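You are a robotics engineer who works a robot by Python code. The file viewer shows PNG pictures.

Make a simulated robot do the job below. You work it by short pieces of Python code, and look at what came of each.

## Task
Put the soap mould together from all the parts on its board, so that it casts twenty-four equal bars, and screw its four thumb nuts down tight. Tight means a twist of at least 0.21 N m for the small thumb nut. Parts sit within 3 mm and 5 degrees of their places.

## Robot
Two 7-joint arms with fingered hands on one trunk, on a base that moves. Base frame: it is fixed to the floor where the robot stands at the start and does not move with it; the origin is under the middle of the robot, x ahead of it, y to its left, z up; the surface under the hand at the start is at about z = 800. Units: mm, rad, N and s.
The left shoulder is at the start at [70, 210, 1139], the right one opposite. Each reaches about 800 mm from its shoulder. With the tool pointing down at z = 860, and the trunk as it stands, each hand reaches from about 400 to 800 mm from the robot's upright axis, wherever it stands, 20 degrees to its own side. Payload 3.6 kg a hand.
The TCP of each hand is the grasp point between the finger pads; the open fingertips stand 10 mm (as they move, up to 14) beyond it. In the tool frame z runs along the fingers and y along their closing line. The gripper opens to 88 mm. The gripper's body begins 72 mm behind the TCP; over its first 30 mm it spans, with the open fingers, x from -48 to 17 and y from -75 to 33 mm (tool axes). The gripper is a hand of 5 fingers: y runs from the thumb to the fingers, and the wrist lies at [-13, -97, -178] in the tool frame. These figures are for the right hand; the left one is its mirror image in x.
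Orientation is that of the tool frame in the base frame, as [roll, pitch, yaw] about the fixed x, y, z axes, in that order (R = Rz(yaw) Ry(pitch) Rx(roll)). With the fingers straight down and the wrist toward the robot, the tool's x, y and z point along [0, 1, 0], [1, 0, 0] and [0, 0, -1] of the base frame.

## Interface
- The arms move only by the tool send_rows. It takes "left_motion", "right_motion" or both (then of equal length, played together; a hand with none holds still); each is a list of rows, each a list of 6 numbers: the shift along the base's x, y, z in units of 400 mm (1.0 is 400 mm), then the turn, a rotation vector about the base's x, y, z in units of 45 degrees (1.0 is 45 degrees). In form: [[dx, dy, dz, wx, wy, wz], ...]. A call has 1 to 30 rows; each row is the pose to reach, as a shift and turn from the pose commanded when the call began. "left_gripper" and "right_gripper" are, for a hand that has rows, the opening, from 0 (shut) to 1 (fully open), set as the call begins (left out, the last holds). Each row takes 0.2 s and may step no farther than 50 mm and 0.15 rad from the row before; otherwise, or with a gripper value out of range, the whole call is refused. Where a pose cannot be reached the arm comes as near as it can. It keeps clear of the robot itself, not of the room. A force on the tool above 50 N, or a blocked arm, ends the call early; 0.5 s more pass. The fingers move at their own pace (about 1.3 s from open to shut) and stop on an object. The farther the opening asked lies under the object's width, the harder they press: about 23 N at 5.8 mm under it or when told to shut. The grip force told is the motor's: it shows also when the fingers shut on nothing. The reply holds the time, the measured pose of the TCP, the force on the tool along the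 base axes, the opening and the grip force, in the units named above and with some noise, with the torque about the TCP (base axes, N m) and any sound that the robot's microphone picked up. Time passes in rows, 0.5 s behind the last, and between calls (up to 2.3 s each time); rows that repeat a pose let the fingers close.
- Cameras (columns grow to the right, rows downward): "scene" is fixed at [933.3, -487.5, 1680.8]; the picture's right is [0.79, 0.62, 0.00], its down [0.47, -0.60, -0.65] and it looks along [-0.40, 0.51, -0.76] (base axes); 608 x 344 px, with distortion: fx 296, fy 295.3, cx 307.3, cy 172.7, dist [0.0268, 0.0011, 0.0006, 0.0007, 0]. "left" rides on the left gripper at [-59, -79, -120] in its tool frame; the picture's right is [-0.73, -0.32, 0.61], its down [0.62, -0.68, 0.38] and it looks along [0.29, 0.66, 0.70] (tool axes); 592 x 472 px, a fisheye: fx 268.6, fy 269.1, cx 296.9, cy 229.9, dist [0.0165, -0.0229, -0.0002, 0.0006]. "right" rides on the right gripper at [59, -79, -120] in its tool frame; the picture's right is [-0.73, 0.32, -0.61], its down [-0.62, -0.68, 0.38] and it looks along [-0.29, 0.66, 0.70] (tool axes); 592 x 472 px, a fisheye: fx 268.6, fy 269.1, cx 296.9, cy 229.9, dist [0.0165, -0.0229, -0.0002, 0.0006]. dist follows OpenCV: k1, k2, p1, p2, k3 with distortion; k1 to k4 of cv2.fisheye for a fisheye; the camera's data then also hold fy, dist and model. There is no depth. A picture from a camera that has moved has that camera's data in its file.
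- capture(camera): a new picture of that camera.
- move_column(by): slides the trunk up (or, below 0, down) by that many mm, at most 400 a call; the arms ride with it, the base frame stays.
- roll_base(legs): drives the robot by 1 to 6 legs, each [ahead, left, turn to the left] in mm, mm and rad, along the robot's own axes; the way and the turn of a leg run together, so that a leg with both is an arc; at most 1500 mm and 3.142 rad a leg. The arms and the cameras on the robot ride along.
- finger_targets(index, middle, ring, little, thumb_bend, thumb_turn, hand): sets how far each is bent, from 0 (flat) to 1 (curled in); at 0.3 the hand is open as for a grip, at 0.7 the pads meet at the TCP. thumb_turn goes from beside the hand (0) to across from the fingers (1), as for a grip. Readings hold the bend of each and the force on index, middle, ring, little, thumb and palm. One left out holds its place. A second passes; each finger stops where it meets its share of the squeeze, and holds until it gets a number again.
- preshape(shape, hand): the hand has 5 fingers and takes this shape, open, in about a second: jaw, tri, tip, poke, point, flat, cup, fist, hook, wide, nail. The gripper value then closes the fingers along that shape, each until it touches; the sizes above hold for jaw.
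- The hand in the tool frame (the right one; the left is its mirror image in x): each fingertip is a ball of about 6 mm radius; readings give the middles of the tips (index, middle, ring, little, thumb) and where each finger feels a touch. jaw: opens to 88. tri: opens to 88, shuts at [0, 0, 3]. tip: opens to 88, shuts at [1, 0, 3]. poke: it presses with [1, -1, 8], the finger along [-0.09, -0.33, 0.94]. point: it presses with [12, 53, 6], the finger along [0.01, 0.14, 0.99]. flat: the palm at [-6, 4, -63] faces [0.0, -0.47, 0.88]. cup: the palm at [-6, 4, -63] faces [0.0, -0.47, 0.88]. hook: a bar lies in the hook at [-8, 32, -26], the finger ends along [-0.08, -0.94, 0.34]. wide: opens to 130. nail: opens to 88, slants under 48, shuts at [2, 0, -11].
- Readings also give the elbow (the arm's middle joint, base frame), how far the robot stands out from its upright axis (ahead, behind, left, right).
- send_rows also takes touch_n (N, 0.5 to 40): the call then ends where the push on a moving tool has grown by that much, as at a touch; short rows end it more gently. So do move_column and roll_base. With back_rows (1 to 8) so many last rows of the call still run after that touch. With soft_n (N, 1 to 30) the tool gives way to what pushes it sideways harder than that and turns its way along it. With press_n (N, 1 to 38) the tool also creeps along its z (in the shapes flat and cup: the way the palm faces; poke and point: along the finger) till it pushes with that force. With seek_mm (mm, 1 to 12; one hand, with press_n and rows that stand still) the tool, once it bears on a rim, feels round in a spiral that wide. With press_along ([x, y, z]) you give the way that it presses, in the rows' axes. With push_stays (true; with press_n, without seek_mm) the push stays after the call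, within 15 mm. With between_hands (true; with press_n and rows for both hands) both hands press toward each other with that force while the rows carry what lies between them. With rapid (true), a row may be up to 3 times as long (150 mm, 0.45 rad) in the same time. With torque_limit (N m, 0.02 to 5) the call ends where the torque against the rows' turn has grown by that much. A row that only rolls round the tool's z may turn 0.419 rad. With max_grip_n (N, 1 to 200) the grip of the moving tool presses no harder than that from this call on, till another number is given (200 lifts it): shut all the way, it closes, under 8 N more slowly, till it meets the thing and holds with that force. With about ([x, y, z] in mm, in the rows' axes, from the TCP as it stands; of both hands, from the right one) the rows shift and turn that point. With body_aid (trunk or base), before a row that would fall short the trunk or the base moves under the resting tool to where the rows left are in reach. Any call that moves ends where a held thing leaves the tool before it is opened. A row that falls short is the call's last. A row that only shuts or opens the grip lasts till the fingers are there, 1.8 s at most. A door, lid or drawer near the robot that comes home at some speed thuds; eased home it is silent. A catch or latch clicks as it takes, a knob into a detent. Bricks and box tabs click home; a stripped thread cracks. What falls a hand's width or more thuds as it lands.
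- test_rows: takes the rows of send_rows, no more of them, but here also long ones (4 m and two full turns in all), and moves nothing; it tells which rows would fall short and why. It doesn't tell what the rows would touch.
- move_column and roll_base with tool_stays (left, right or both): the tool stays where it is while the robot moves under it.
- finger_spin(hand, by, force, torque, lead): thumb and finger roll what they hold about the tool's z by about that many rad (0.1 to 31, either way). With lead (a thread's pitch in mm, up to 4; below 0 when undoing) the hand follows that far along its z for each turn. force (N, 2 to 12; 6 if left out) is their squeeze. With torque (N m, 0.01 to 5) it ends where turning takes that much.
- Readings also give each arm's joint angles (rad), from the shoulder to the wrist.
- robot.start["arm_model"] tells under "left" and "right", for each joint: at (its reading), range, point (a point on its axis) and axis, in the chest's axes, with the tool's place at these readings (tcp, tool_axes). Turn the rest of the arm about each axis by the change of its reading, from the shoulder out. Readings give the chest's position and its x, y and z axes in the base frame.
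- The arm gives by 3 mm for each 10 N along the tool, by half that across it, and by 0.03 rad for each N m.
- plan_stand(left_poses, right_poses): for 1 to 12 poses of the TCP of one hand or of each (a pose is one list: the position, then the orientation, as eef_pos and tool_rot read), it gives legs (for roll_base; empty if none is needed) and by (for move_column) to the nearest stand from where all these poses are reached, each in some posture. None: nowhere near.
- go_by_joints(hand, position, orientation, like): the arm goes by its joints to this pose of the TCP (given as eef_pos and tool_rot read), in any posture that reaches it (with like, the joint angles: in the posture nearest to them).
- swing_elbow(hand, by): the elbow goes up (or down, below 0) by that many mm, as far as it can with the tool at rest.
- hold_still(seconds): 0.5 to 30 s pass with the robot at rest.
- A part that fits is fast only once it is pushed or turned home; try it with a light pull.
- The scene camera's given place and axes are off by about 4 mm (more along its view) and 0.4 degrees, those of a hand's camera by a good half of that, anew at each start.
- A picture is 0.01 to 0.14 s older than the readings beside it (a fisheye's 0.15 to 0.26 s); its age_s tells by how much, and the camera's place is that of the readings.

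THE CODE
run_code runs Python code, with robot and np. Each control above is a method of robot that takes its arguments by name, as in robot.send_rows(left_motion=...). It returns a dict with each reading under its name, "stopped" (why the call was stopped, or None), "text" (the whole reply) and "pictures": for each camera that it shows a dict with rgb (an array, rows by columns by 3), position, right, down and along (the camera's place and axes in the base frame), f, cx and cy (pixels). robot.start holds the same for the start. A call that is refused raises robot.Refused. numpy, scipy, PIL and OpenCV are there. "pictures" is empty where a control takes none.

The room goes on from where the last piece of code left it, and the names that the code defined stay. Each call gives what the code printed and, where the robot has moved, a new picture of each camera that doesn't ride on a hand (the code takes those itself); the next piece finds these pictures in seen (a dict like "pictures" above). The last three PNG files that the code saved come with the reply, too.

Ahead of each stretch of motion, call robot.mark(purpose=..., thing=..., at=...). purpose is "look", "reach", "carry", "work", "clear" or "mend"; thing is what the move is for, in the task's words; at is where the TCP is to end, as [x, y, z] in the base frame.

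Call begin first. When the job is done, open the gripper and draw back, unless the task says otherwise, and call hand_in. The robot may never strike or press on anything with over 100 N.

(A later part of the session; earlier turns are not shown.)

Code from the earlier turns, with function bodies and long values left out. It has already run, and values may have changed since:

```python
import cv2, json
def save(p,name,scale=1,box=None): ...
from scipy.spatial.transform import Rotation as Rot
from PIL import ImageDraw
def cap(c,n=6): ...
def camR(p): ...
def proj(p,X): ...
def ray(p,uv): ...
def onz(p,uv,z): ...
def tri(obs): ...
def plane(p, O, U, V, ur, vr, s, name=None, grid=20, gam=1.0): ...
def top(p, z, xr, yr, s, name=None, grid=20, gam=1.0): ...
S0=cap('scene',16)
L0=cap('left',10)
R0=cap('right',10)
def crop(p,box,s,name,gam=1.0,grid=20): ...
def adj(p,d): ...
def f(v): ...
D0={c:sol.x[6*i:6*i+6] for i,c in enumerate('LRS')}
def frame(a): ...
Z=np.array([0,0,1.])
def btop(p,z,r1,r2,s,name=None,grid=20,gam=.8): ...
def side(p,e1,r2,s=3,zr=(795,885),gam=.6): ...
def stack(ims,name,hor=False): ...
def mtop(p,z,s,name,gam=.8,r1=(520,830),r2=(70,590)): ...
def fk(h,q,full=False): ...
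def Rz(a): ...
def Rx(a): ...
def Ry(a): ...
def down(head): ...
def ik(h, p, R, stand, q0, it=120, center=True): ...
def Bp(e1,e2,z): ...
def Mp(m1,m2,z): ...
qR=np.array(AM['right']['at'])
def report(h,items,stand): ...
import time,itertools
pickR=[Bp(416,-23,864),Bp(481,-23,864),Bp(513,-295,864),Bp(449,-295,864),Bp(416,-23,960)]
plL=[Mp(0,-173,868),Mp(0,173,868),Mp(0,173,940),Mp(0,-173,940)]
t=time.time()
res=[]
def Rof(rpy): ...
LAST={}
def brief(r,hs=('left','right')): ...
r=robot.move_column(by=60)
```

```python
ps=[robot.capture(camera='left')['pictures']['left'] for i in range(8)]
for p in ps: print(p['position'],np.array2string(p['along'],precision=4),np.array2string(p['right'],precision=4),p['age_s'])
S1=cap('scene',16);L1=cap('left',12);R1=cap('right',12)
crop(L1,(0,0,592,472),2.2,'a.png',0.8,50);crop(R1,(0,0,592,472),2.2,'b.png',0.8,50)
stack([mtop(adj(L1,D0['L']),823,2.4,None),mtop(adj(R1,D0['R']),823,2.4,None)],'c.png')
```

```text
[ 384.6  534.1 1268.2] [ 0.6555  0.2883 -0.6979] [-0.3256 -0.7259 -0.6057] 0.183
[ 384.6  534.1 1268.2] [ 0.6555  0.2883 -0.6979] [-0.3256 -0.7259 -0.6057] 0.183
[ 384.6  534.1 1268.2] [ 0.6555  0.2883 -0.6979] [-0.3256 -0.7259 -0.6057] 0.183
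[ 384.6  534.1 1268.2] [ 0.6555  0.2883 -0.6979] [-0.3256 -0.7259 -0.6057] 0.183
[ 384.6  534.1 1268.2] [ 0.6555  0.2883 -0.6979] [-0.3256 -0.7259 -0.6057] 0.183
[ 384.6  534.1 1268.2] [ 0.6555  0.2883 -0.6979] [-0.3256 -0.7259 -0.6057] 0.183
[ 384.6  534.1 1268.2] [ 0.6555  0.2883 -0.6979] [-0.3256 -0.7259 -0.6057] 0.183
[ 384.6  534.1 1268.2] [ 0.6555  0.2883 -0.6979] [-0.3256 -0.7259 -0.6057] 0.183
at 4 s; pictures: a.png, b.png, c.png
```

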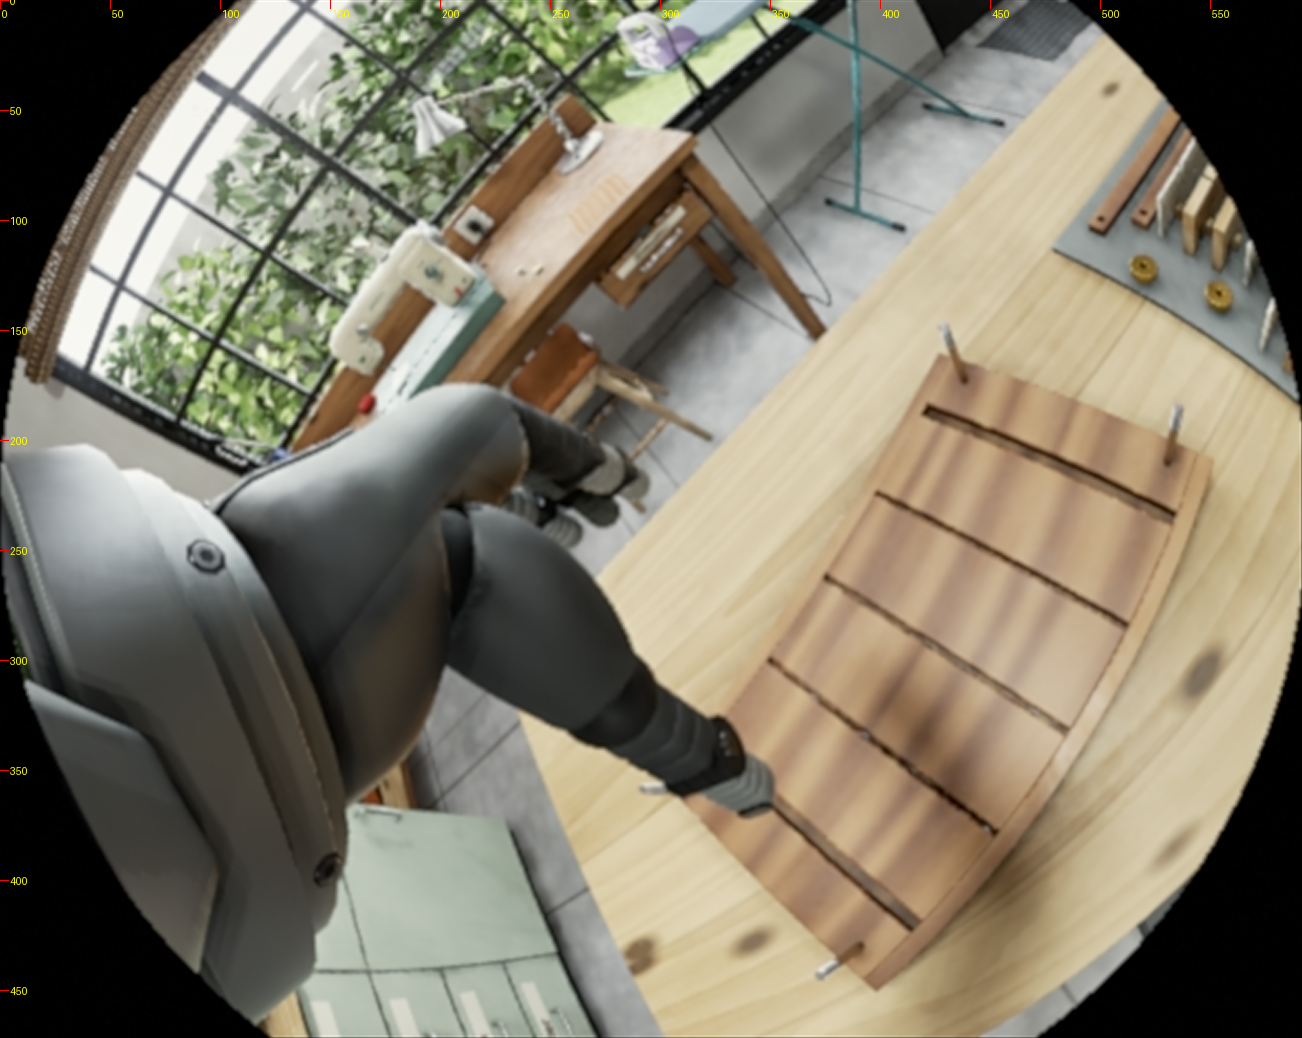

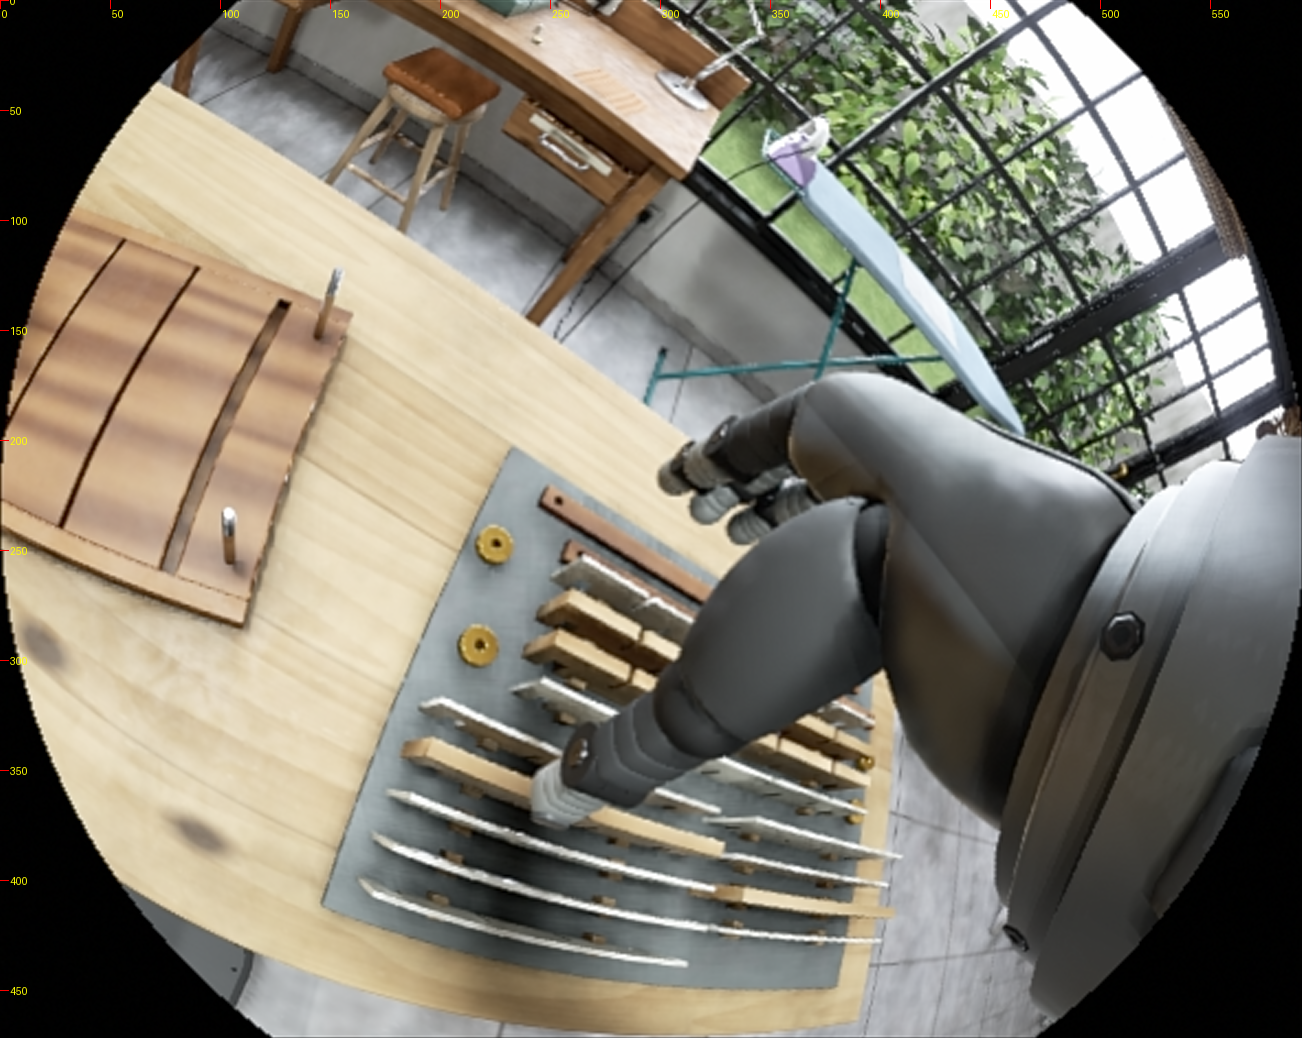

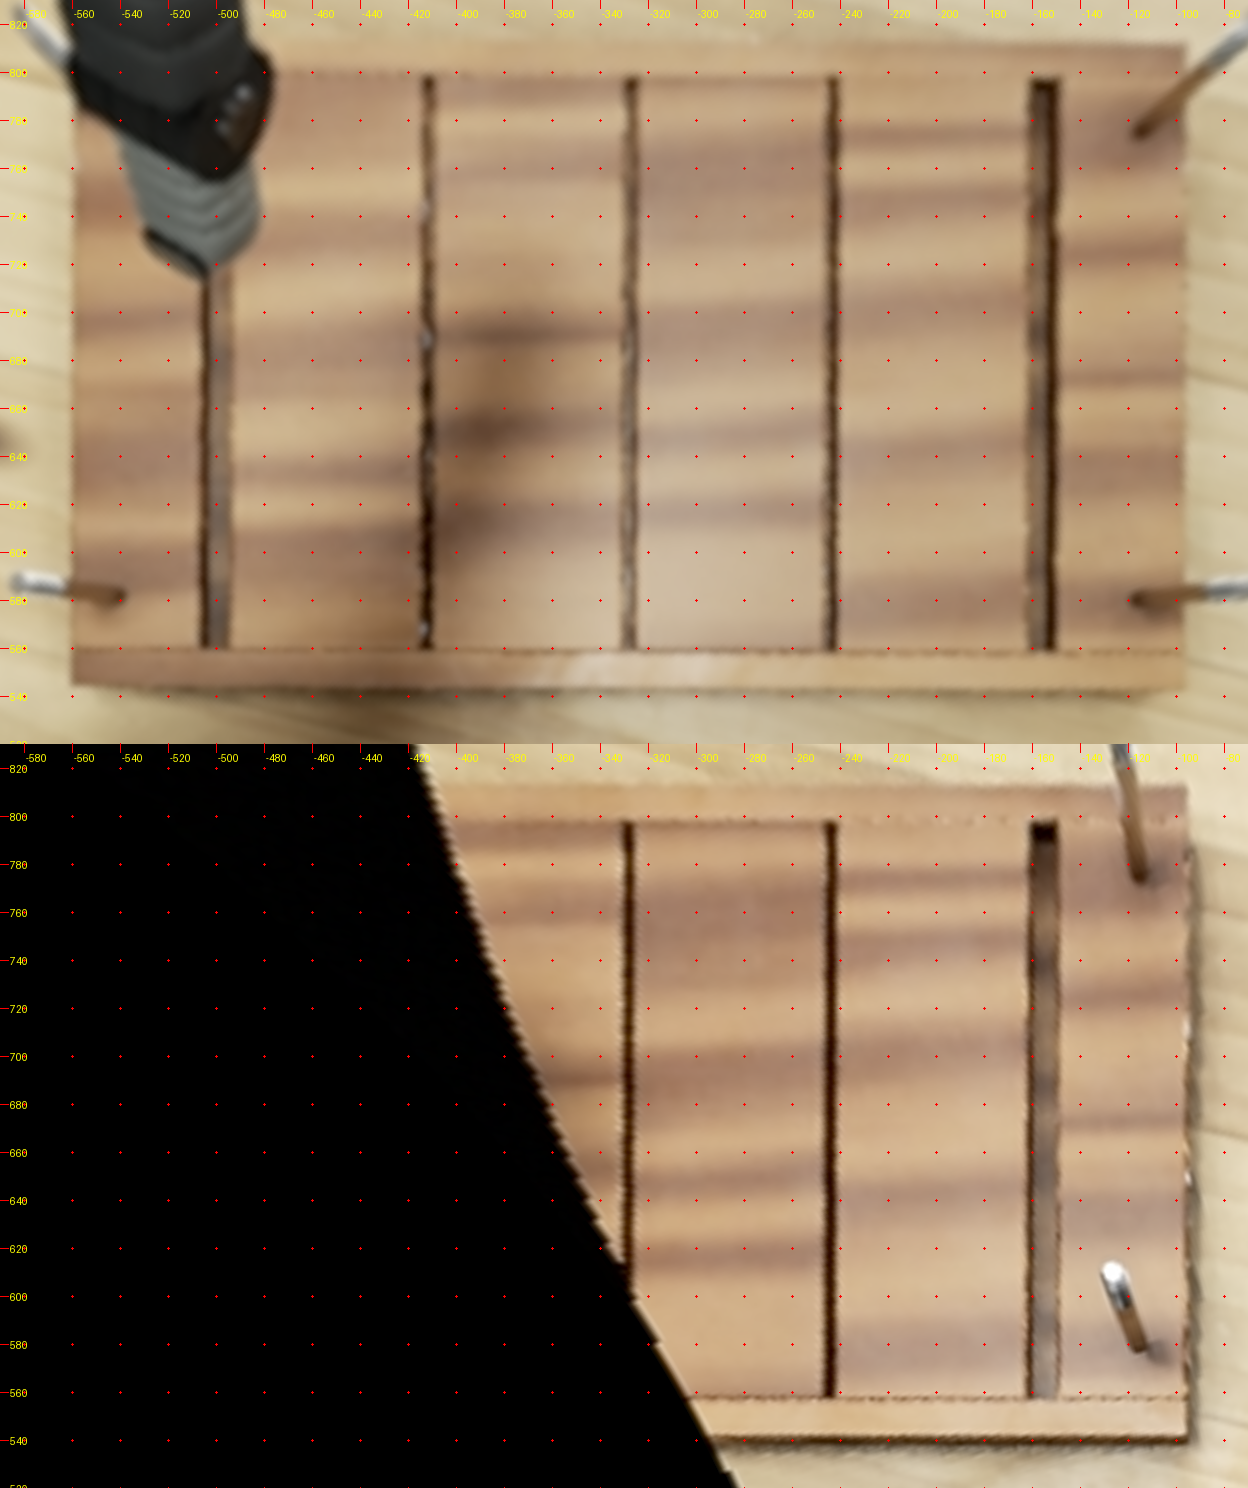

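```python
from scipy.spatial.transform import Slerp
def pose(h): return np.array(LAST[h+'_eef_pos'],float),Rof(LAST[h+'_tool_rot'])
def rv(R): return Rot.from_matrix(R).as_rotvec()
def Rv(v): return Rot.from_rotvec(v).as_matrix()
def dense(p0,R0_,wps,v=42.,w=0.135,blend=0.35):
    Ps=[p0];Rs=[R0_]
    for p,R in wps:
        Ps.append(np.array(p,float) if p is not None else Ps[-1]);Rs.append(R if R is not None else Rs[-1])
    L=[max(np.linalg.norm(Ps[i+1]-Ps[i])/v,np.linalg.norm(rv(Rs[i+1]@Rs[i].T))/w,1e-3) for i in range(len(wps))]
    def at(i,t): return Ps[i]+(Ps[i+1]-Ps[i])*t, Rv(rv(Rs[i+1]@Rs[i].T)*t)@Rs[i]
    def mix(a,b,t): return a[0]+(b[0]-a[0])*t, Rv(rv(b[1]@a[1].T)*t)@a[1]
    out=[];n=len(L);bl=[0]+[blend*min(L[i],L[i+1]) for i in range(n-1)]+[0]
    for i in range(n):
        for t in np.linspace(bl[i]/L[i],1-bl[i+1]/L[i],25): out.append(at(i,t))
        if i<n-1:
            a=at(i,1-bl[i+1]/L[i]);c=at(i+1,bl[i+1]/L[i+1]);b=(Ps[i+1],Rs[i+1])
            for t in np.linspace(0,1,12)[1:-1]: out.append(mix(mix(a,b,t),mix(b,c,t),t))
    s=[0]
    for a,b in zip(out[:-1],out[1:]): s.append(s[-1]+max(np.linalg.norm(b[0]-a[0])/v,np.linalg.norm(rv(b[1]@a[1].T))/w,1e-6))
    return out,np.array(s),mix
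def sample(d,n,ease=1.5):
    out,s,mix=d
    k=np.arange(n)+0.5;sp=np.minimum(1,np.minimum(k/ease,(n-k)/(ease*1.3)));u=np.cumsum(sp)/sp.sum()*s[-1]
    res=[]
    for x in u:
        i=min(max(np.searchsorted(s,x)-1,0),len(s)-2);res.append(mix(out[i],out[i+1],min(1,(x-s[i])/(s[i+1]-s[i]))))
    return res,s[-1]/sp.sum()
def mkrows(wp,v=42.,w=0.135,start=None,nmin=1,blend=0.35):
    st={h:(start[h] if start and h in start else pose(h)) for h in wp}
    ds={h:dense(*st[h],wp[h],v,w,blend) for h in wp}
    n=max(nmin,int(max(d[1][-1] for d in ds.values())))
    while max(sample(d,n)[1] for d in ds.values())>1.03:n+=1
    return {h+'_motion':[[float(x) for x in np.r_[(p-st[h][0])/400,rv(R@st[h][1].T)/(np.pi/4)]] for p,R in sample(ds[h],n)[0]] for h in wp}
def test(rows):
    r=robot.test_rows(**rows);print(len(list(rows.values())[0]),'rows:',r['text'])
def go(wp,v=42.,w=0.135,nmin=1,hold=0,blend=0.35,start=None,**kw):
    rows=mkrows(wp,v,w,start,nmin,blend)
    for k in rows: rows[k]+= [rows[k][-1]]*hold
    r=robot.send_rows(**rows,**kw);brief(r,list(wp));return r
def stand(): 
    c=LAST['chest position'];ax=LAST['chest axes'];return (c[0],c[1],np.degrees(np.arctan2(ax[0][1],ax[0][0])),c[2])
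def simpath(h,wps,q=None,start=None,st=None,show=4):
    q=np.array(LAST[h+'_joint angles']) if q is None else q
    d=dense(*(start or pose(h)),wps);pts=sample(d,int(d[1][-1])+3)[0];mm=9;ee=0
    for i,(p,R) in enumerate(pts):
        q,e,m,el=ik(h,p,R,st or stand(),q,20);mm=min(mm,m);ee=max(ee,e)
        if show and (i%show==0 or i==len(pts)-1): print('   ',i,p.round(0),'e%.1f m%.2f'%(e,m),q,el.round(0))
    return q,mm,ee
RH=Rx(90)@down(0);LH=Rx(-90)@down(0)
print(RH.round(2),LH.round(2))
for hp in [(450,300,1060),(480,340,1080),(520,340,1100)]:
  for yaw in (0,-15):
    hp=np.array(hp,float);print(hp,yaw)
    q,m,e=simpath('right',[(Bp(449,-295,864),down(8)),(Bp(449,-295,960),None),(hp-Rz(yaw)@[0,21,0],Rz(yaw)@RH)],show=0);print(' R',q,round(m,2),round(e,1))
    q,m,e=simpath('left',[(hp+Rz(yaw)@[0,21,0],Rz(yaw)@LH)],show=0);print(' L',q,round(m,2),round(e,1))
    for g in (-173,173):
        q2,m,e=simpath('left',[(Mp(0,g,990),down(-67.6)),(Mp(0,g,868),None)],q,(hp+Rz(yaw)@[0,21,0],Rz(yaw)@LH),show=0);print('   L',q2,round(m,2),round(e,1))
```

```text
[[ 0.  1.  0.]
 [ 0.  0.  1.]
 [ 1.  0. -0.]] [[ 0.  1.  0.]
 [ 0.  0. -1.]
 [-1.  0. -0.]]
[ 450.  300. 1060.] 0
 R [ 0.78  0.98 -1.16  2.09  2.34  0.1   0.31] 0.12 0.0
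 L [-1.15  2.22  1.11  2.3  -0.81 -0.72  3.  ] 0.0 516.9
   L [-1.15  2.57  0.67  1.33 -0.17  0.4   1.86] 0.0 519.9
   L [-1.12  2.13  0.25  1.38 -0.04  0.77  1.2 ] 0.0 585.5
[ 450.  300. 1060.] -15
 R [ 0.24  0.7  -0.61  2.25  0.13 -0.43  2.16] 0.12 0.0
 L [-1.15  2.57  0.53  1.88  1.6   0.89  1.63] 0.0 349.9
   L [-1.15  2.57  0.67  1.33 -0.17  0.4   1.86] 0.0 259.3
   L [-1.12  2.13  0.25  1.38 -0.05  0.77  1.2 ] 0.0 37.0
[ 480.  340. 1080.] 0
 R [ 1.25  0.87 -1.62  2.    2.18  0.29  0.67] 0.12 0.0
 L [-1.15  2.45  0.55  2.01  1.89  0.82  1.37] 0.0 1.0
   L [-1.15  2.57  0.67  1.33 -0.17  0.4   1.86] 0.0 259.3
   L [-1.12  2.14  0.23  1.38 -0.02  0.77  1.19] 0.01 0.0
[ 480.  340. 1080.] -15
 R [ 0.47  0.61 -0.76  2.16  0.06 -0.53  2.27] 0.12 0.0
 L [-1.15  2.54  0.51  1.77  1.42  0.88  1.85] 0.0 961.5
   L [-1.15  2.57  0.67  1.33 -0.17  0.4   1.86] 0.0 259.3
   L [-1.13  2.13  0.26  1.38 -0.05  0.77  1.21] 0.0 4.6
[ 520.  340. 1100.] 0
 R [ 1.26  0.82 -1.53  1.86  2.15  0.17  0.74] 0.12 0.0
 L [-1.15  2.48  0.61  1.87  1.82  0.74  1.52] 0.0 52.5
   L [-1.15  2.57  0.67  1.33 -0.17  0.4   1.86] 0.0 259.3
   L [-1.12  2.13  0.24  1.38 -0.03  0.77  1.2 ] 0.01 0.0
[ 520.  340. 1100.] -15
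 R [ 0.61  0.59 -0.78  2.04  0.18 -0.51  2.23] 0.12 0.0
 L [-1.15  2.57  0.57  1.61  1.33  0.86  2.03] 0.0 928.1
   L [-1.15  2.57  0.67  1.33 -0.17  0.4   1.86] 0.0 259.3
   L [-1.13  2.12  0.26  1.38 -0.06  0.77  1.21] 0.0 10.6
at 4 s; pictures: none, as the robot has not moved
```

```python
for hp in [(480,340,1080),(520,380,1100),(480,400,1060)]:
  for yaw in (0,-10,10):
    hp=np.array(hp,float);print(hp,yaw)
    q,m,e=simpath('right',[(Bp(449,-295,864),down(8)),(Bp(449,-295,960),None),(hp-Rz(yaw)@[0,21,0],Rz(yaw)@RH)],show=0);print(' R',q,round(m,2),round(e,1))
    q,e,m,el=ik('left',hp+Rz(yaw)@[0,21,0],Rz(yaw)@LH,stand(),[1.26,.82,-1.53,1.86,2.15,.17,.74]);print(' L',q,round(m,2),round(e,1),el)
    for g in (-173,173):
        q2,m,e=simpath('left',[(Mp(0,g,990),down(-67.6)),(Mp(0,g,868),None)],q,(hp+Rz(yaw)@[0,21,0],Rz(yaw)@LH),show=0);print('   L',q2,round(m,2),round(e,1))
test(mkrows({'left':[((480,440,1080),LH)]}))
test(mkrows({'right':[(Bp(449,-295,960),down(8)),(Bp(449,-295,864),None)]}))
```

```text
[ 480.  340. 1080.] 0
 R [ 1.25  0.87 -1.62  2.    2.18  0.29  0.67] 0.12 0.0
 L [ 1.09  0.99 -1.42  2.01  1.88  0.15  0.92] 0.51 0.0 [ 208.81  769.52 1113.06]
   L [ 1.16  0.5  -1.36  1.17  1.64 -0.9  -0.69] 0.31 0.0
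   L [ 1.43  1.28 -1.9   1.38 -0.79  0.92  1.66] 0.28 0.0
[ 480.  340. 1080.] -10
 R [ 0.5   0.64 -0.75  2.11  0.28 -0.43  2.11] 0.12 0.0
 L [ 0.53  0.68 -0.58  1.86  1.87 -0.53  0.65] 0.66 0.0 [182.75 710.1  996.62]
   L [ 1.16  0.5  -1.35  1.17  1.63 -0.91 -0.69] 0.28 0.0
   L [ 0.86  1.27 -1.14  1.38  2.08 -1.06 -1.36] 0.09 0.0
[ 480.  340. 1080.] 10
 R [ 0.89  0.79 -1.12  1.85  2.3  -0.18  0.39] 0.12 0.0
 L [ 1.36  0.99 -1.78  2.13  2.33  0.52  0.55] 0.38 0.0 [ 223.54  769.1  1151.8 ]
   L [ 1.17  0.5  -1.38  1.17  1.65 -0.9  -0.69] 0.34 0.0
   L [ 1.43  1.28 -1.9   1.38 -0.79  0.92  1.66] 0.28 0.0
[ 520.  380. 1100.] 0
 R [ 1.53  0.68 -1.87  1.84  2.16  0.4   0.9 ] 0.12 0.0
 L [ 0.63  0.82 -0.68  1.86  1.82 -0.34  0.81] 0.66 0.0 [ 185.94  741.45 1032.84]
   L [ 1.16  0.5  -1.35  1.17  1.63 -0.91 -0.69] 0.29 0.0
   L [ 0.85  1.27 -1.13  1.38  2.08 -1.06 -1.36] 0.1 0.0
[ 520.  380. 1100.] -10
 R [ 0.68  0.51 -0.84  1.95  0.27 -0.47  2.14] 0.12 0.0
 L [ 0.58  0.62 -0.44  1.68  1.93 -0.73  0.58] 0.69 0.0 [200.45 697.69 999.51]
   L [ 1.17  0.5  -1.37  1.17  1.64 -0.9  -0.69] 0.26 0.0
   L [ 0.92  1.28 -1.23  1.38  2.11 -1.04 -1.37] 0.08 0.0
[ 520.  380. 1100.] 10
 R [ 1.03  0.64 -1.18  1.68  2.19 -0.18  0.53] 0.12 0.0
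 L [ 1.37  1.04 -1.7   2.    2.18  0.33  0.77] 0.51 0.0 [ 211.4   779.39 1159.42]
   L [ 1.58  0.43 -2.15  1.17 -0.72  0.55  2.19] 0.25 0.0
   L [ 1.43  1.28 -1.89  1.38 -0.79  0.92  1.66] 0.28 0.0
[ 480.  400. 1060.] 0
 R [ 1.47  0.64 -1.95  1.92  2.21  0.56  0.78] 0.12 0.0
 L [ 0.31  0.79 -0.43  1.95  1.84 -0.42  0.65] 0.57 0.0 [131.66 738.7  993.71]
   L [ 1.14  0.5  -1.32  1.17  1.61 -0.92 -0.69] 0.28 0.0
   L [ 0.81  1.26 -1.07  1.38  2.06 -1.07 -1.35] 0.09 0.0
[ 480.  400. 1060.] -10
 R [ 0.49  0.45 -0.83  2.02  0.1  -0.47  2.13] 0.12 0.0
 L [ 0.36  0.65 -0.32  1.79  1.95 -0.75  0.49] 0.66 0.0 [151.61 706.11 974.09]
   L [ 1.16  0.5  -1.35  1.17  1.63 -0.91 -0.69] 0.26 0.0
   L [ 0.87  1.27 -1.16  1.38  2.09 -1.05 -1.36] 0.08 0.0
[ 480.  400. 1060.] 10
 R [ 0.95  0.65 -1.26  1.79  2.13 -0.05  0.52] 0.12 0.0
 L [ 1.05  1.15 -1.49  2.09  1.97  0.32  0.81] 0.43 0.0 [ 170.19  796.52 1124.94]
   L [ 1.57  0.44 -2.14  1.17 -0.73  0.55  2.2 ] 0.27 0.0
   L [ 1.4   1.28 -1.85  1.38 -0.81  0.93  1.67] 0.27 0.0
13 rows: left hand would fall short: row 10, 11, 12, 13 (row 10: joint 1, 5 at its end (1 is at the shoulder); short by 11.0 mm and 0.105 rad; another posture of the arm reaches the last pose; with body_aid the robot looks for a place from which the rows are in reach)
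left fingertips at the last pose, as now bent (base frame): [[528.0, 438.0, 1086.0], [529.0, 437.0, 1072.0], [529.0, 440.0, 1058.0], [527.0, 455.0, 1045.0], [429.0, 438.0, 1081.0]]
14 rows: every row is in reach
right fingertips at the last pose, as now bent (base frame): [[532.0, -219.0, 864.0], [534.0, -233.0, 863.0], [536.0, -247.0, 866.0], [536.0, -260.0, 882.0], [434.0, -238.0, 865.0]]
at 4 s; pictures: scene
```

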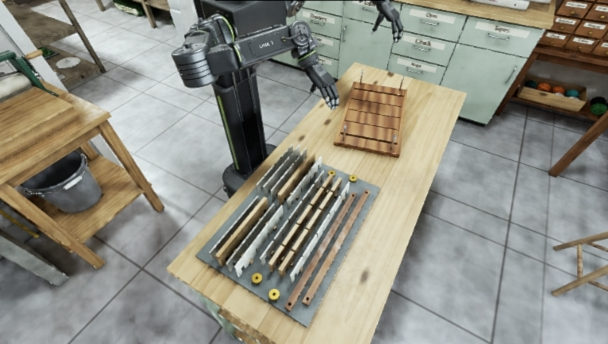

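```python
SHOTS=[]
def shot(c,tag=''):
    p=robot.capture(camera=c)['pictures'][c];p=dict(p);p['rgb']=np.asarray(p['rgb'],np.float32)
    p['cam']=c;p['tag']=tag
    if c!='scene': p['tp'],p['tR']=pose(c)
    SHOTS.append(p);return p
robot.mark(purpose='reach',thing='end wall of the soap mould',at=list(Bp(449,-295.5,863)))
r=go({'right':[(Bp(449,-280,960),down(8)),(Bp(449,-295.5,898),None)]},right_gripper=30/88)
print(r['right_fingertips'],r['right_bend'],r['right_joint angles'])
R2=shot('right','hover1');S2=shot('scene')
crop(R2,(0,0,592,472),2.2,'a.png',0.8,50)
btop(adj(R2,D0['R']),874,(380,560),(-440,-120),4.5,'b.png',10)
crop(S2,(170,130,330,300),7,'c.png')
```

```text
t 7.2 stopped: None
  right [ 484.3 -232.5  897.4] [ 3.141 -0.005  1.711] F [0.4, -0.7, -1.3] T [-0.01, 0.0, 0.0] w 30.0 grip 0.1 [0.0, 0.1, 0.0, 0.0, 0.0, 0.0]
  | right joints allow a turn about the tool's z of: [0.0, -0.698]
[[4.6, 20.8, 3.4], [-9.4, 20.2, 3.4], [-23.2, 21.2, 0.0], [-36.0, 24.5, -11.0], [-0.6, -23.2, 3.3]] [0.57, 0.57, 0.56, 0.56, 0.57, 1.0] [1.463, 1.356, -1.874, 1.213, 2.039, -0.581, -0.532]
at 7 s; pictures: scene, a.png, b.png, c.png
```

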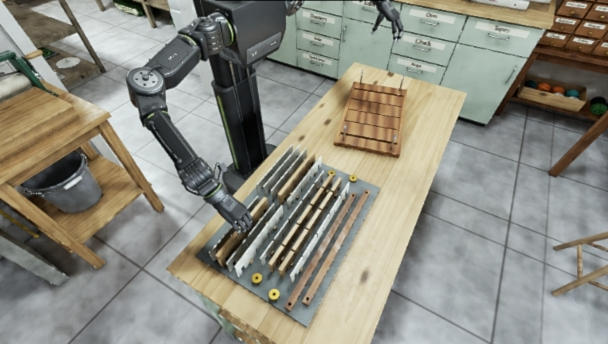

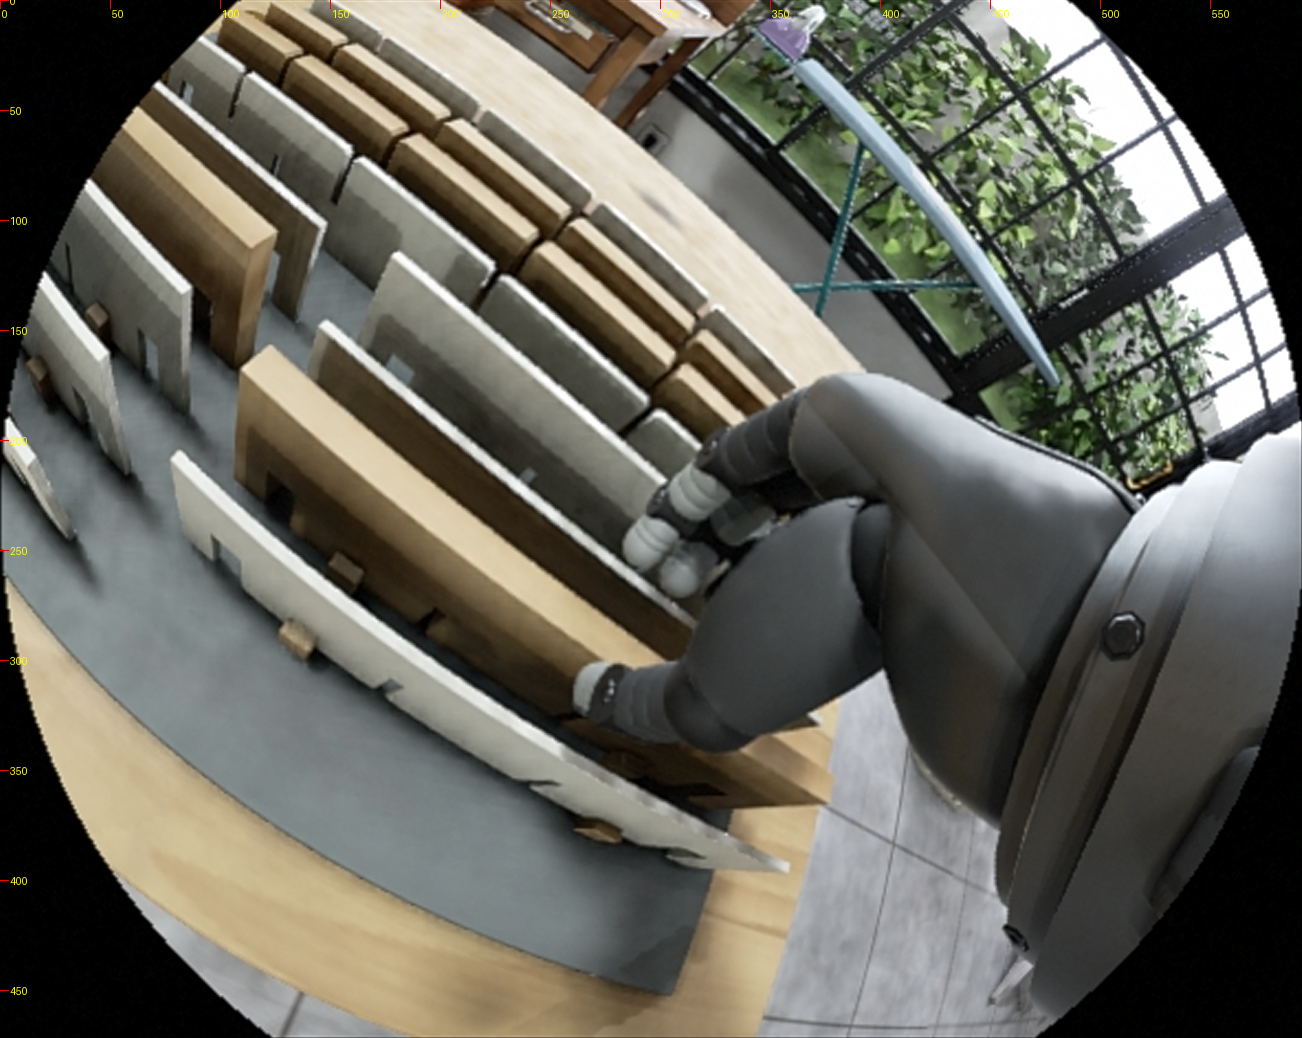

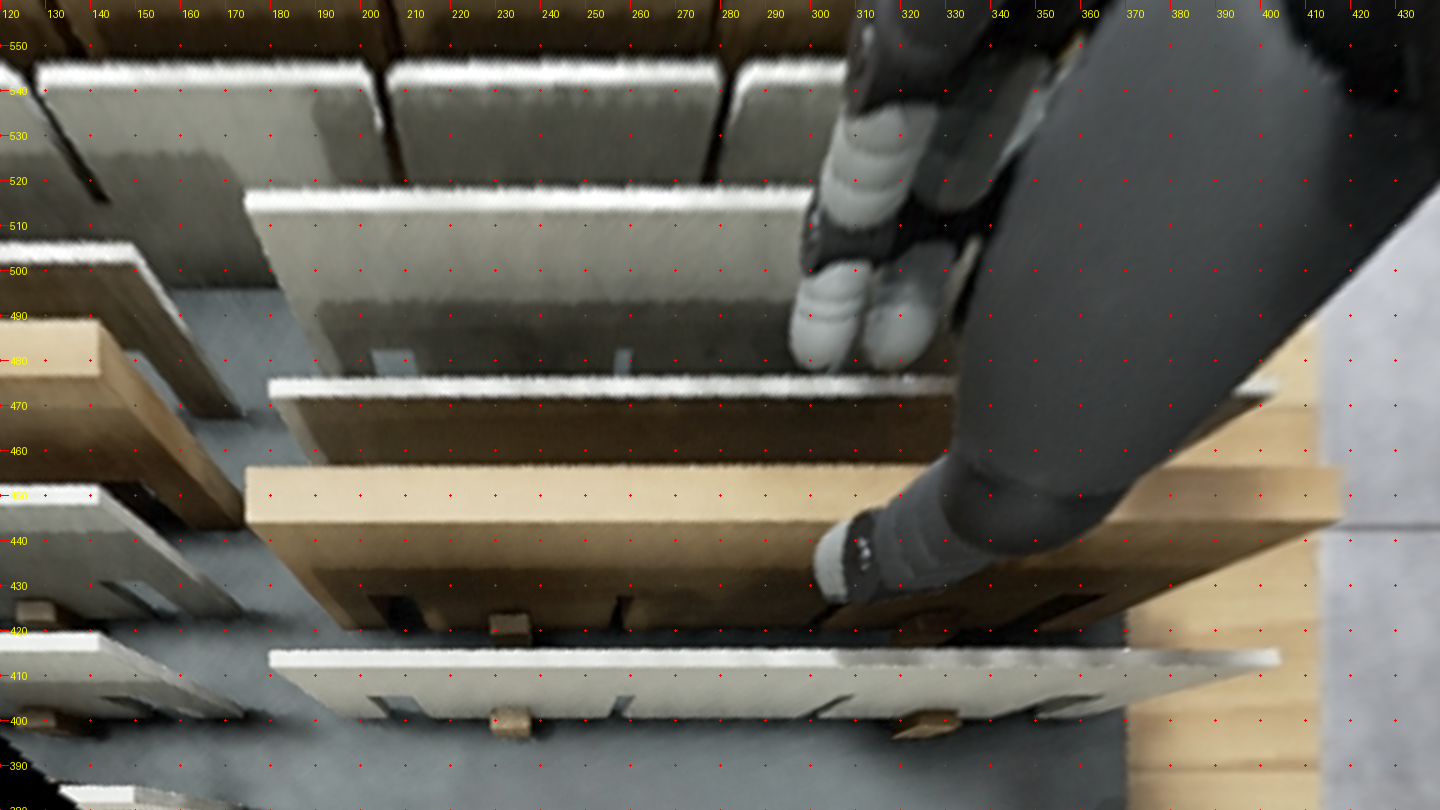

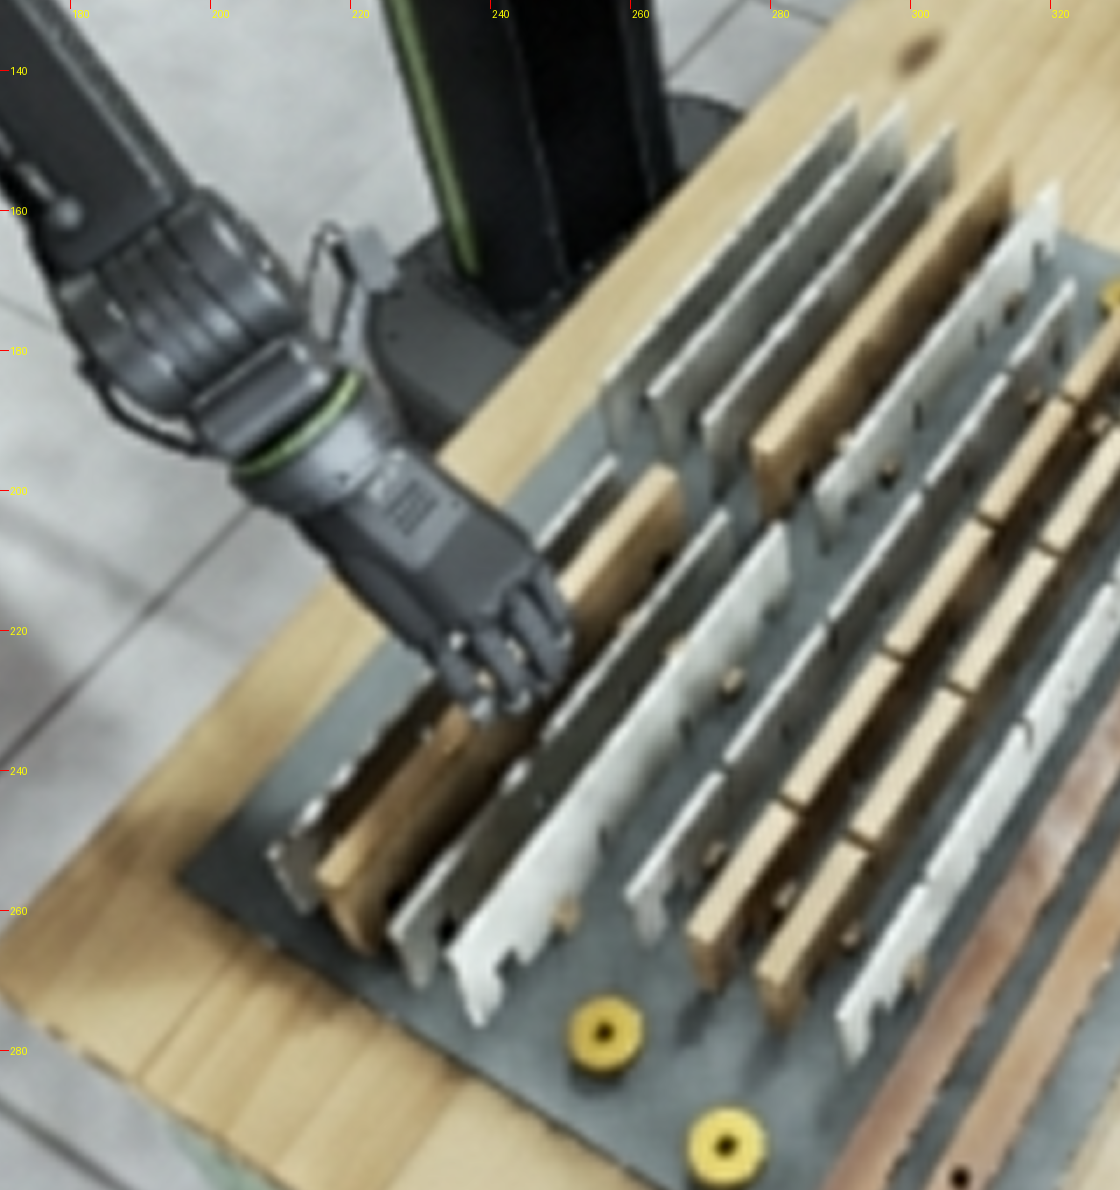

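```python
src=r'''
from scipy.ndimage import map_coordinates, gaussian_filter
DIM=dict(Ls=240.,Ll=390.,Hl=55.,Ht=67.,tn=4.,tw=12.,sn=32.,sw=98.5,pit=42.2,wn=5.,ww=13.,sd=27.5,gl=242.,BL=464.,BW=270.,rx=98.5,ry=213.,rh=81.,gn=5.,gw=13.)
def gpos(D): 
    a=4*D['pit']+(D['tw']-D['tn'])/2;return [-a,-2*D['pit'],0,2*D['pit'],a]
def slots(kind,D):
    # (centre,width,side) side 0: opens at local z=0, 1: opens at z=H
    if kind[0]=='s': return [(-D['sw'],D['ww'],0),(-D['sn'],D['wn'],0),(D['sn'],D['wn'],0),(D['sw'],D['ww'],0)]
    g=gpos(D)
    return [(g[i],D['ww'] if i in(0,4) else D['wn'],0) for i in range(5)]+[(k*D['pit'],D['wn'],1) for k in(-3,-1,1,3)]
def size(kind,D): # kind: s/l, n/w, l/t
    return (D['Ls'] if kind[0]=='s' else D['Ll']),(D['tn'] if kind[1]=='n' else D['tw']),(D['Hl'] if kind[2]=='l' else D['Ht'])
def edges(kind,D):
    # plate: x along, y across, z up from the slotted edge ; rows: A,B,n1,n2 (normals of the two faces)
    E=[];X,Y,Zz=np.eye(3)
    if kind=='base':   # x across (M1), y along (M2), z=0 top face
        for i,g in enumerate(gpos(D)):
            w=D['gw'] if i in(0,4) else D['gn']
            for s in(-1,1): E.append([(-D['gl']/2+4,g+s*w/2,0),(D['gl']/2-4,g+s*w/2,0),Zz,-s*Y])
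            for s in(-1,1): E.append([(s*D['gl']/2,g-w/2+min(w/2-.5,3),0),(s*D['gl']/2,g+w/2-min(w/2-.5,3),0),Zz,-s*X])
        for s in(-1,1):
            E.append([(s*D['BW']/2,-D['BL']/2+5,0),(s*D['BW']/2,D['BL']/2-5,0),Zz,s*X])
            E.append([(-D['BW']/2+5,s*D['BL']/2,0),(D['BW']/2-5,s*D['BL']/2,0),Zz,s*Y])
        return np.array(E,float)
    L,t,H=size(kind,D);sl=slots(kind,D)
    for side,z,nz in((0,0,-Zz),(1,H,Zz)):
        cuts=[-L/2+2]
        for c,w,s in sorted(sl):
            if s==side: cuts+=[c-w/2-4,c+w/2+4]
        cuts.append(L/2-2)
        for a,b in zip(cuts[::2],cuts[1::2]):
            for s in(-1,1): E.append([(a,s*t/2,z),(b,s*t/2,z),nz,s*Y])
        for s in(-1,1): E.append([(s*L/2,-t/2+min(t/2-.3,2),z),(s*L/2,t/2-min(t/2-.3,2),z),nz,s*X])
    for sx in(-1,1):
        for s in(-1,1): E.append([(sx*L/2,s*t/2,3),(sx*L/2,s*t/2,H-3),sx*X,s*Y])
    for c,w,side in sl:
        z0,z1=(6,D['sd']-3) if side==0 else (H-D['sd']+3,H-6)
        for sx in(-1,1):
            for s in(-1,1): E.append([(c+sx*w/2,s*t/2,z0),(c+sx*w/2,s*t/2,z1),-sx*X,s*Y])
    return np.array(E,float)
def handmask(p,tips=None):
    H,W=p['rgb'].shape[:2];m=np.zeros((H,W),np.uint8)
    if p['cam']=='scene': return m
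    fl=(lambda q:(593.8-q[0],q[1])) if p['cam']=='left' else (lambda q:q)
    poly=[(352,176),(372,164),(402,164),(442,186),(492,209),(518,220),(538,204),(600,188),(600,480),(458,480),(448,376),(420,354),(400,324),(396,313),(337,347),(303,340),(296,305),(314,262),(335,240),(335,215)]
    cv2.fillPoly(m,[np.array([fl(q) for q in poly],np.int32)],1)
    tips=p.get('tips') if tips is None else tips
    if tips is not None:
        q=proj(p,p['tp']+np.array(tips)@p['tR'].T)
        ii=lambda a:tuple(int(round(x)) for x in a)
        cv2.line(m,ii(fl((325,318))),ii(q[4]),1,44);cv2.line(m,ii(fl((335,295))),ii(q[4]),1,40)
        for k in range(4): cv2.line(m,ii(fl((335,215))),ii(q[k]),1,34)
        cv2.line(m,ii(fl((365,190))),ii(q[0]),1,36);cv2.line(m,ii(fl((365,190))),ii(fl((320,212))),1,36)
    yy,xx=np.mgrid[:H,:W];m[np.hypot(xx-p['cx'],yy-p['cy'])>288]=1
    for poly in p.get('xmask',[]): cv2.fillPoly(m,[np.array(poly,np.int32)],1)
    return m
def blocked(c,Xw,objs,D):
    b=np.zeros(len(Xw),bool)
    for o in objs.values():
        if o['kind']=='base': lo=np.array([-D['BW']/2,-D['BL']/2,-22]);hi=np.array([D['BW']/2,D['BL']/2,0])
        else:
            L,t,H=size(o['kind'],D);lo=np.array([-L/2,-t/2,0]);hi=np.array([L/2,t/2,H])
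        lo=lo+.15;hi=hi-.15
        a=(c-o['p'])@o['R'];d=(Xw-o['p'])@o['R']-a;d=np.where(np.abs(d)<1e-9,1e-9,d)
        t0=(lo-a)/d;t1=(hi-a)/d;tn=np.minimum(t0,t1).max(1);tf=np.maximum(t0,t1).min(1)
        b|=(tn<tf)&(tn<1)&(tf>0)
    return b
def measure(p,objs,names,D,rng=3.,step=5.,minw=1.6,thr=5.):
    if 'sm' not in p: p['sm']=gaussian_filter(np.asarray(p['rgb'],np.float32),(0.5,0.5,0))
    mask=handmask(p);H,W=mask.shape;out={}
    for n in names:
        o=objs[n];E=edges(o['kind'],D);ii=[];tt=[]
        for i,e in enumerate(E):
            k=max(1,int(np.linalg.norm(e[1]-e[0])/step));ii+=[i]*k;tt+=list((np.arange(k)+.5)/k)
        ii=np.array(ii);tt=np.array(tt);Xl=E[ii,0]+(E[ii,1]-E[ii,0])*tt[:,None]
        Xw=Xl@o['R'].T+o['p'];v=p['position']-Xw;dist=np.linalg.norm(v,axis=1);vl=(v/dist[:,None])@o['R']
        f1=(vl*E[ii,2]).sum(1);f2=(vl*E[ii,3]).sum(1)
        ok=(f1>0.03)|(f2>0.03)
        if o['kind']!='base':
            # slot edges only on the face that looks at the camera
            isl=ii>=len(E)-4*len(slots(o['kind'],D));ok&=~isl|(f2>0.1)
        ok&=~blocked(p['position'],Xw,objs,D)
        dl=E[ii,1]-E[ii,0];dl/=np.linalg.norm(dl,axis=1)[:,None]
        q=proj(p,Xw);tg=proj(p,Xw+dl@o['R'].T)-q;tl=np.linalg.norm(tg,axis=1);tg/=tl[:,None]+1e-9;nn=np.c_[-tg[:,1],tg[:,0]]
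        ok&=(q[:,0]>5)&(q[:,0]<W-6)&(q[:,1]>5)&(q[:,1]<H-6)&(tl>0.15)
        ok[ok]&=mask[q[ok,1].astype(int),q[ok,0].astype(int)]==0
        if not ok.any(): continue
        ii,tt,q,tg,nn=ii[ok],tt[ok],q[ok],tg[ok],nn[ok]
        ss=np.arange(-rng-1,rng+1.01,0.25);al=np.array([-1.5,-.75,0,.75,1.5])
        pts=q[:,None,None,:]+ss[None,:,None,None]*nn[:,None,None,:]+al[None,None,:,None]*tg[:,None,None,:]
        g=cv2.remap(p['sm'],pts[...,0].reshape(len(q),-1).astype(np.float32),pts[...,1].reshape(len(q),-1).astype(np.float32),cv2.INTER_CUBIC).reshape(len(q),len(ss),5,3).mean(2)
        g=255*(np.clip(g,0,255)/255)**GAM
        gr=np.linalg.norm(g[:,4:]-g[:,:-4],axis=2)/np.sqrt(3);s2=ss[2:-2]
        pk=(gr[:,1:-1]>=gr[:,:-2])&(gr[:,1:-1]>gr[:,2:]);sc=np.where(pk,gr[:,1:-1]**0.5*np.exp(-0.5*(s2[1:-1]/(0.6*rng))**2),0)
        j=sc.argmax(1)+1;a=np.arange(len(q));gm=gr[a,j]
        den=gr[a,j-1]-2*gm+gr[a,j+1];off=s2[j]+0.25*0.5*(gr[a,j-1]-gr[a,j+1])/np.where(np.abs(den)<1e-6,-1,den)
        ok=(sc.max(1)>0)&(gm>thr)&(np.abs(off)<=rng)
        out[n]=dict(i=ii[ok],t=tt[ok],m=(q+off[:,None]*nn)[ok],n=nn[ok],w=np.minimum(1,gm[ok]/15))
    return out
GAM=1.0
def eres(p,o,E,m):
    Xl=E[m['i'],0]+(E[m['i'],1]-E[m['i'],0])*m['t'][:,None]
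    return ((proj(p,Xl@o['R'].T+o['p'])-m['m'])*m['n']).sum(1)*m['w']
def overlay(p,objs,names,D,box,s,name,ms=None,gam=.8):
    I=crop(p,box,s,None,gam,50);Dr=ImageDraw.Draw(I)
    for n in names:
        o=objs[n];E=edges(o['kind'],D)
        X=np.concatenate([e[0]+(e[1]-e[0])*np.linspace(0,1,max(2,int(np.linalg.norm(e[1]-e[0])/3)))[:,None] for e in E])@o['R'].T+o['p']
        X=X[~blocked(p['position'],X,objs,D)]
        for x,y in (proj(p,X)-box[:2])*s: Dr.ellipse([x-.8,y-.8,x+.8,y+.8],fill=(255,0,0))
        if ms and n in ms:
            for x,y in (ms[n]['m']-box[:2])*s: Dr.ellipse([x-.8,y-.8,x+.8,y+.8],fill=(0,255,255))
    if name:I.save(name)
    return I
'''
exec(src)
def RB(a): return np.array([-frame(a)[1],frame(a)[0],Z]).T   # x to the right, y away
OBJ={}
for n,k,e1,e2 in [('uL384','snl',384,-23),('tL416','snt',416.5,-23),('tL449','snt',449,-23),('wL481','swt',481.5,-23),('uL513','snl',513.5,-23),('uR416','snl',416.5,-295.5),('wR449','swt',449,-295.5),('uR481','snl',481.5,-295.5),('tR513','snt',513.5,-295.5),('l556','lnl',556,-159),('l590','lwl',590,-159),('l624','lwl',624.5,-159),('l659','lnl',659,-159)]:
    OBJ[n]=dict(kind=k,p=Bp(e1,e2,807),R=RB(8.0))
OBJ['base']=dict(kind='base',p=Mp(-1,-1.3,823),R=Rz(22.3))
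OT={'left':[[-4.6,48.8,2.2],[8.6,49.7,2.8],[23.2,50,0.1],[35.7,48.3,-16.1],[0.5,-50.5,1]],'right':[[4.1,49.1,1.5],[-8.7,49.8,2.7],[-22.5,50.5,.3],[-36,47.9,-15.9],[0,-49.9,.6]]}
for p,c,tp,rp in [(L0,'left',[497.7,274.5,1089.4],[-3.141,-.002,1.572]),(R0,'right',[512.7,-134.2,1042.8],[-3.14,0,1.571]),(L1,'left',[463.1,592.7,1149.3],[-3.14,-.002,1.57]),(R1,'right',[476.9,185.6,1103],[-3.14,0,1.569])]:
    p.update(cam=c,tp=np.array(tp),tR=Rof(rp),tips=OT[c]);p['rgb']=p['rgb'].astype(np.float32)
    print(c,p['tR'].T@(p['position']-p['tp']),(camR(p)@p['tR']).round(4).tolist())
R2['tips']=LAST['right_fingertips'];print(R2['tR'].T@(R2['position']-R2['tp']))
S1['cam']='scene'
CAL={'left':D0['L'].copy(),'right':D0['R'].copy(),'scene':D0['S'].copy()}
def cal(p): 
    q=adj(p,CAL[p['cam']]+p.get('dn',0));return q
for p,n in((R0,'a.png'),(R2,'b.png'),(L1,'c.png')):
    q=cal(p);ms=measure(q,OBJ,list(OBJ),DIM);print({k:len(v['i']) for k,v in ms.items()})
    overlay(q,OBJ,list(OBJ),DIM,(0,40,400,440) if p['cam']=='right' else (260,80,592,460),3.4,n,ms)
```

```text
left [ -58.56  -78.74 -120.47] [[-0.7267, -0.323, 0.6063], [0.6235, -0.6806, 0.3847], [0.2884, 0.6576, 0.696]]
right [  60.02  -79.98 -120.87] [[-0.7268, 0.3219, -0.6068], [-0.6228, -0.6813, 0.3845], [-0.2896, 0.6574, 0.6956]]
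left [ -58.42  -78.64 -118.89] [[-0.7274, -0.3241, 0.6048], [0.6231, -0.6812, 0.3843], [0.2875, 0.6564, 0.6975]]
right [  59.26  -79.9  -120.57] [[-0.7256, 0.324, -0.607], [-0.6239, -0.6819, 0.3818], [-0.2903, 0.6557, 0.697]]
[  60.02  -78.9  -121.05]
{'uL384': 60, 'tL416': 56, 'tL449': 96, 'wL481': 126, 'uL513': 157, 'uR416': 97, 'wR449': 126, 'uR481': 121, 'tR513': 121, 'l556': 229, 'l590': 237, 'l624': 163, 'l659': 174}
{'uL384': 20, 'tL416': 51, 'tL449': 65, 'wL481': 65, 'uL513': 69, 'uR416': 163, 'wR449': 115, 'uR481': 55, 'tR513': 61, 'l556': 136, 'l590': 131, 'l624': 131, 'l659': 131}
{'uL513': 12, 'l556': 6, 'l590': 31, 'l624': 53, 'l659': 73, 'base': 660}
at 7 s; pictures: a.png, b.png, c.png
```

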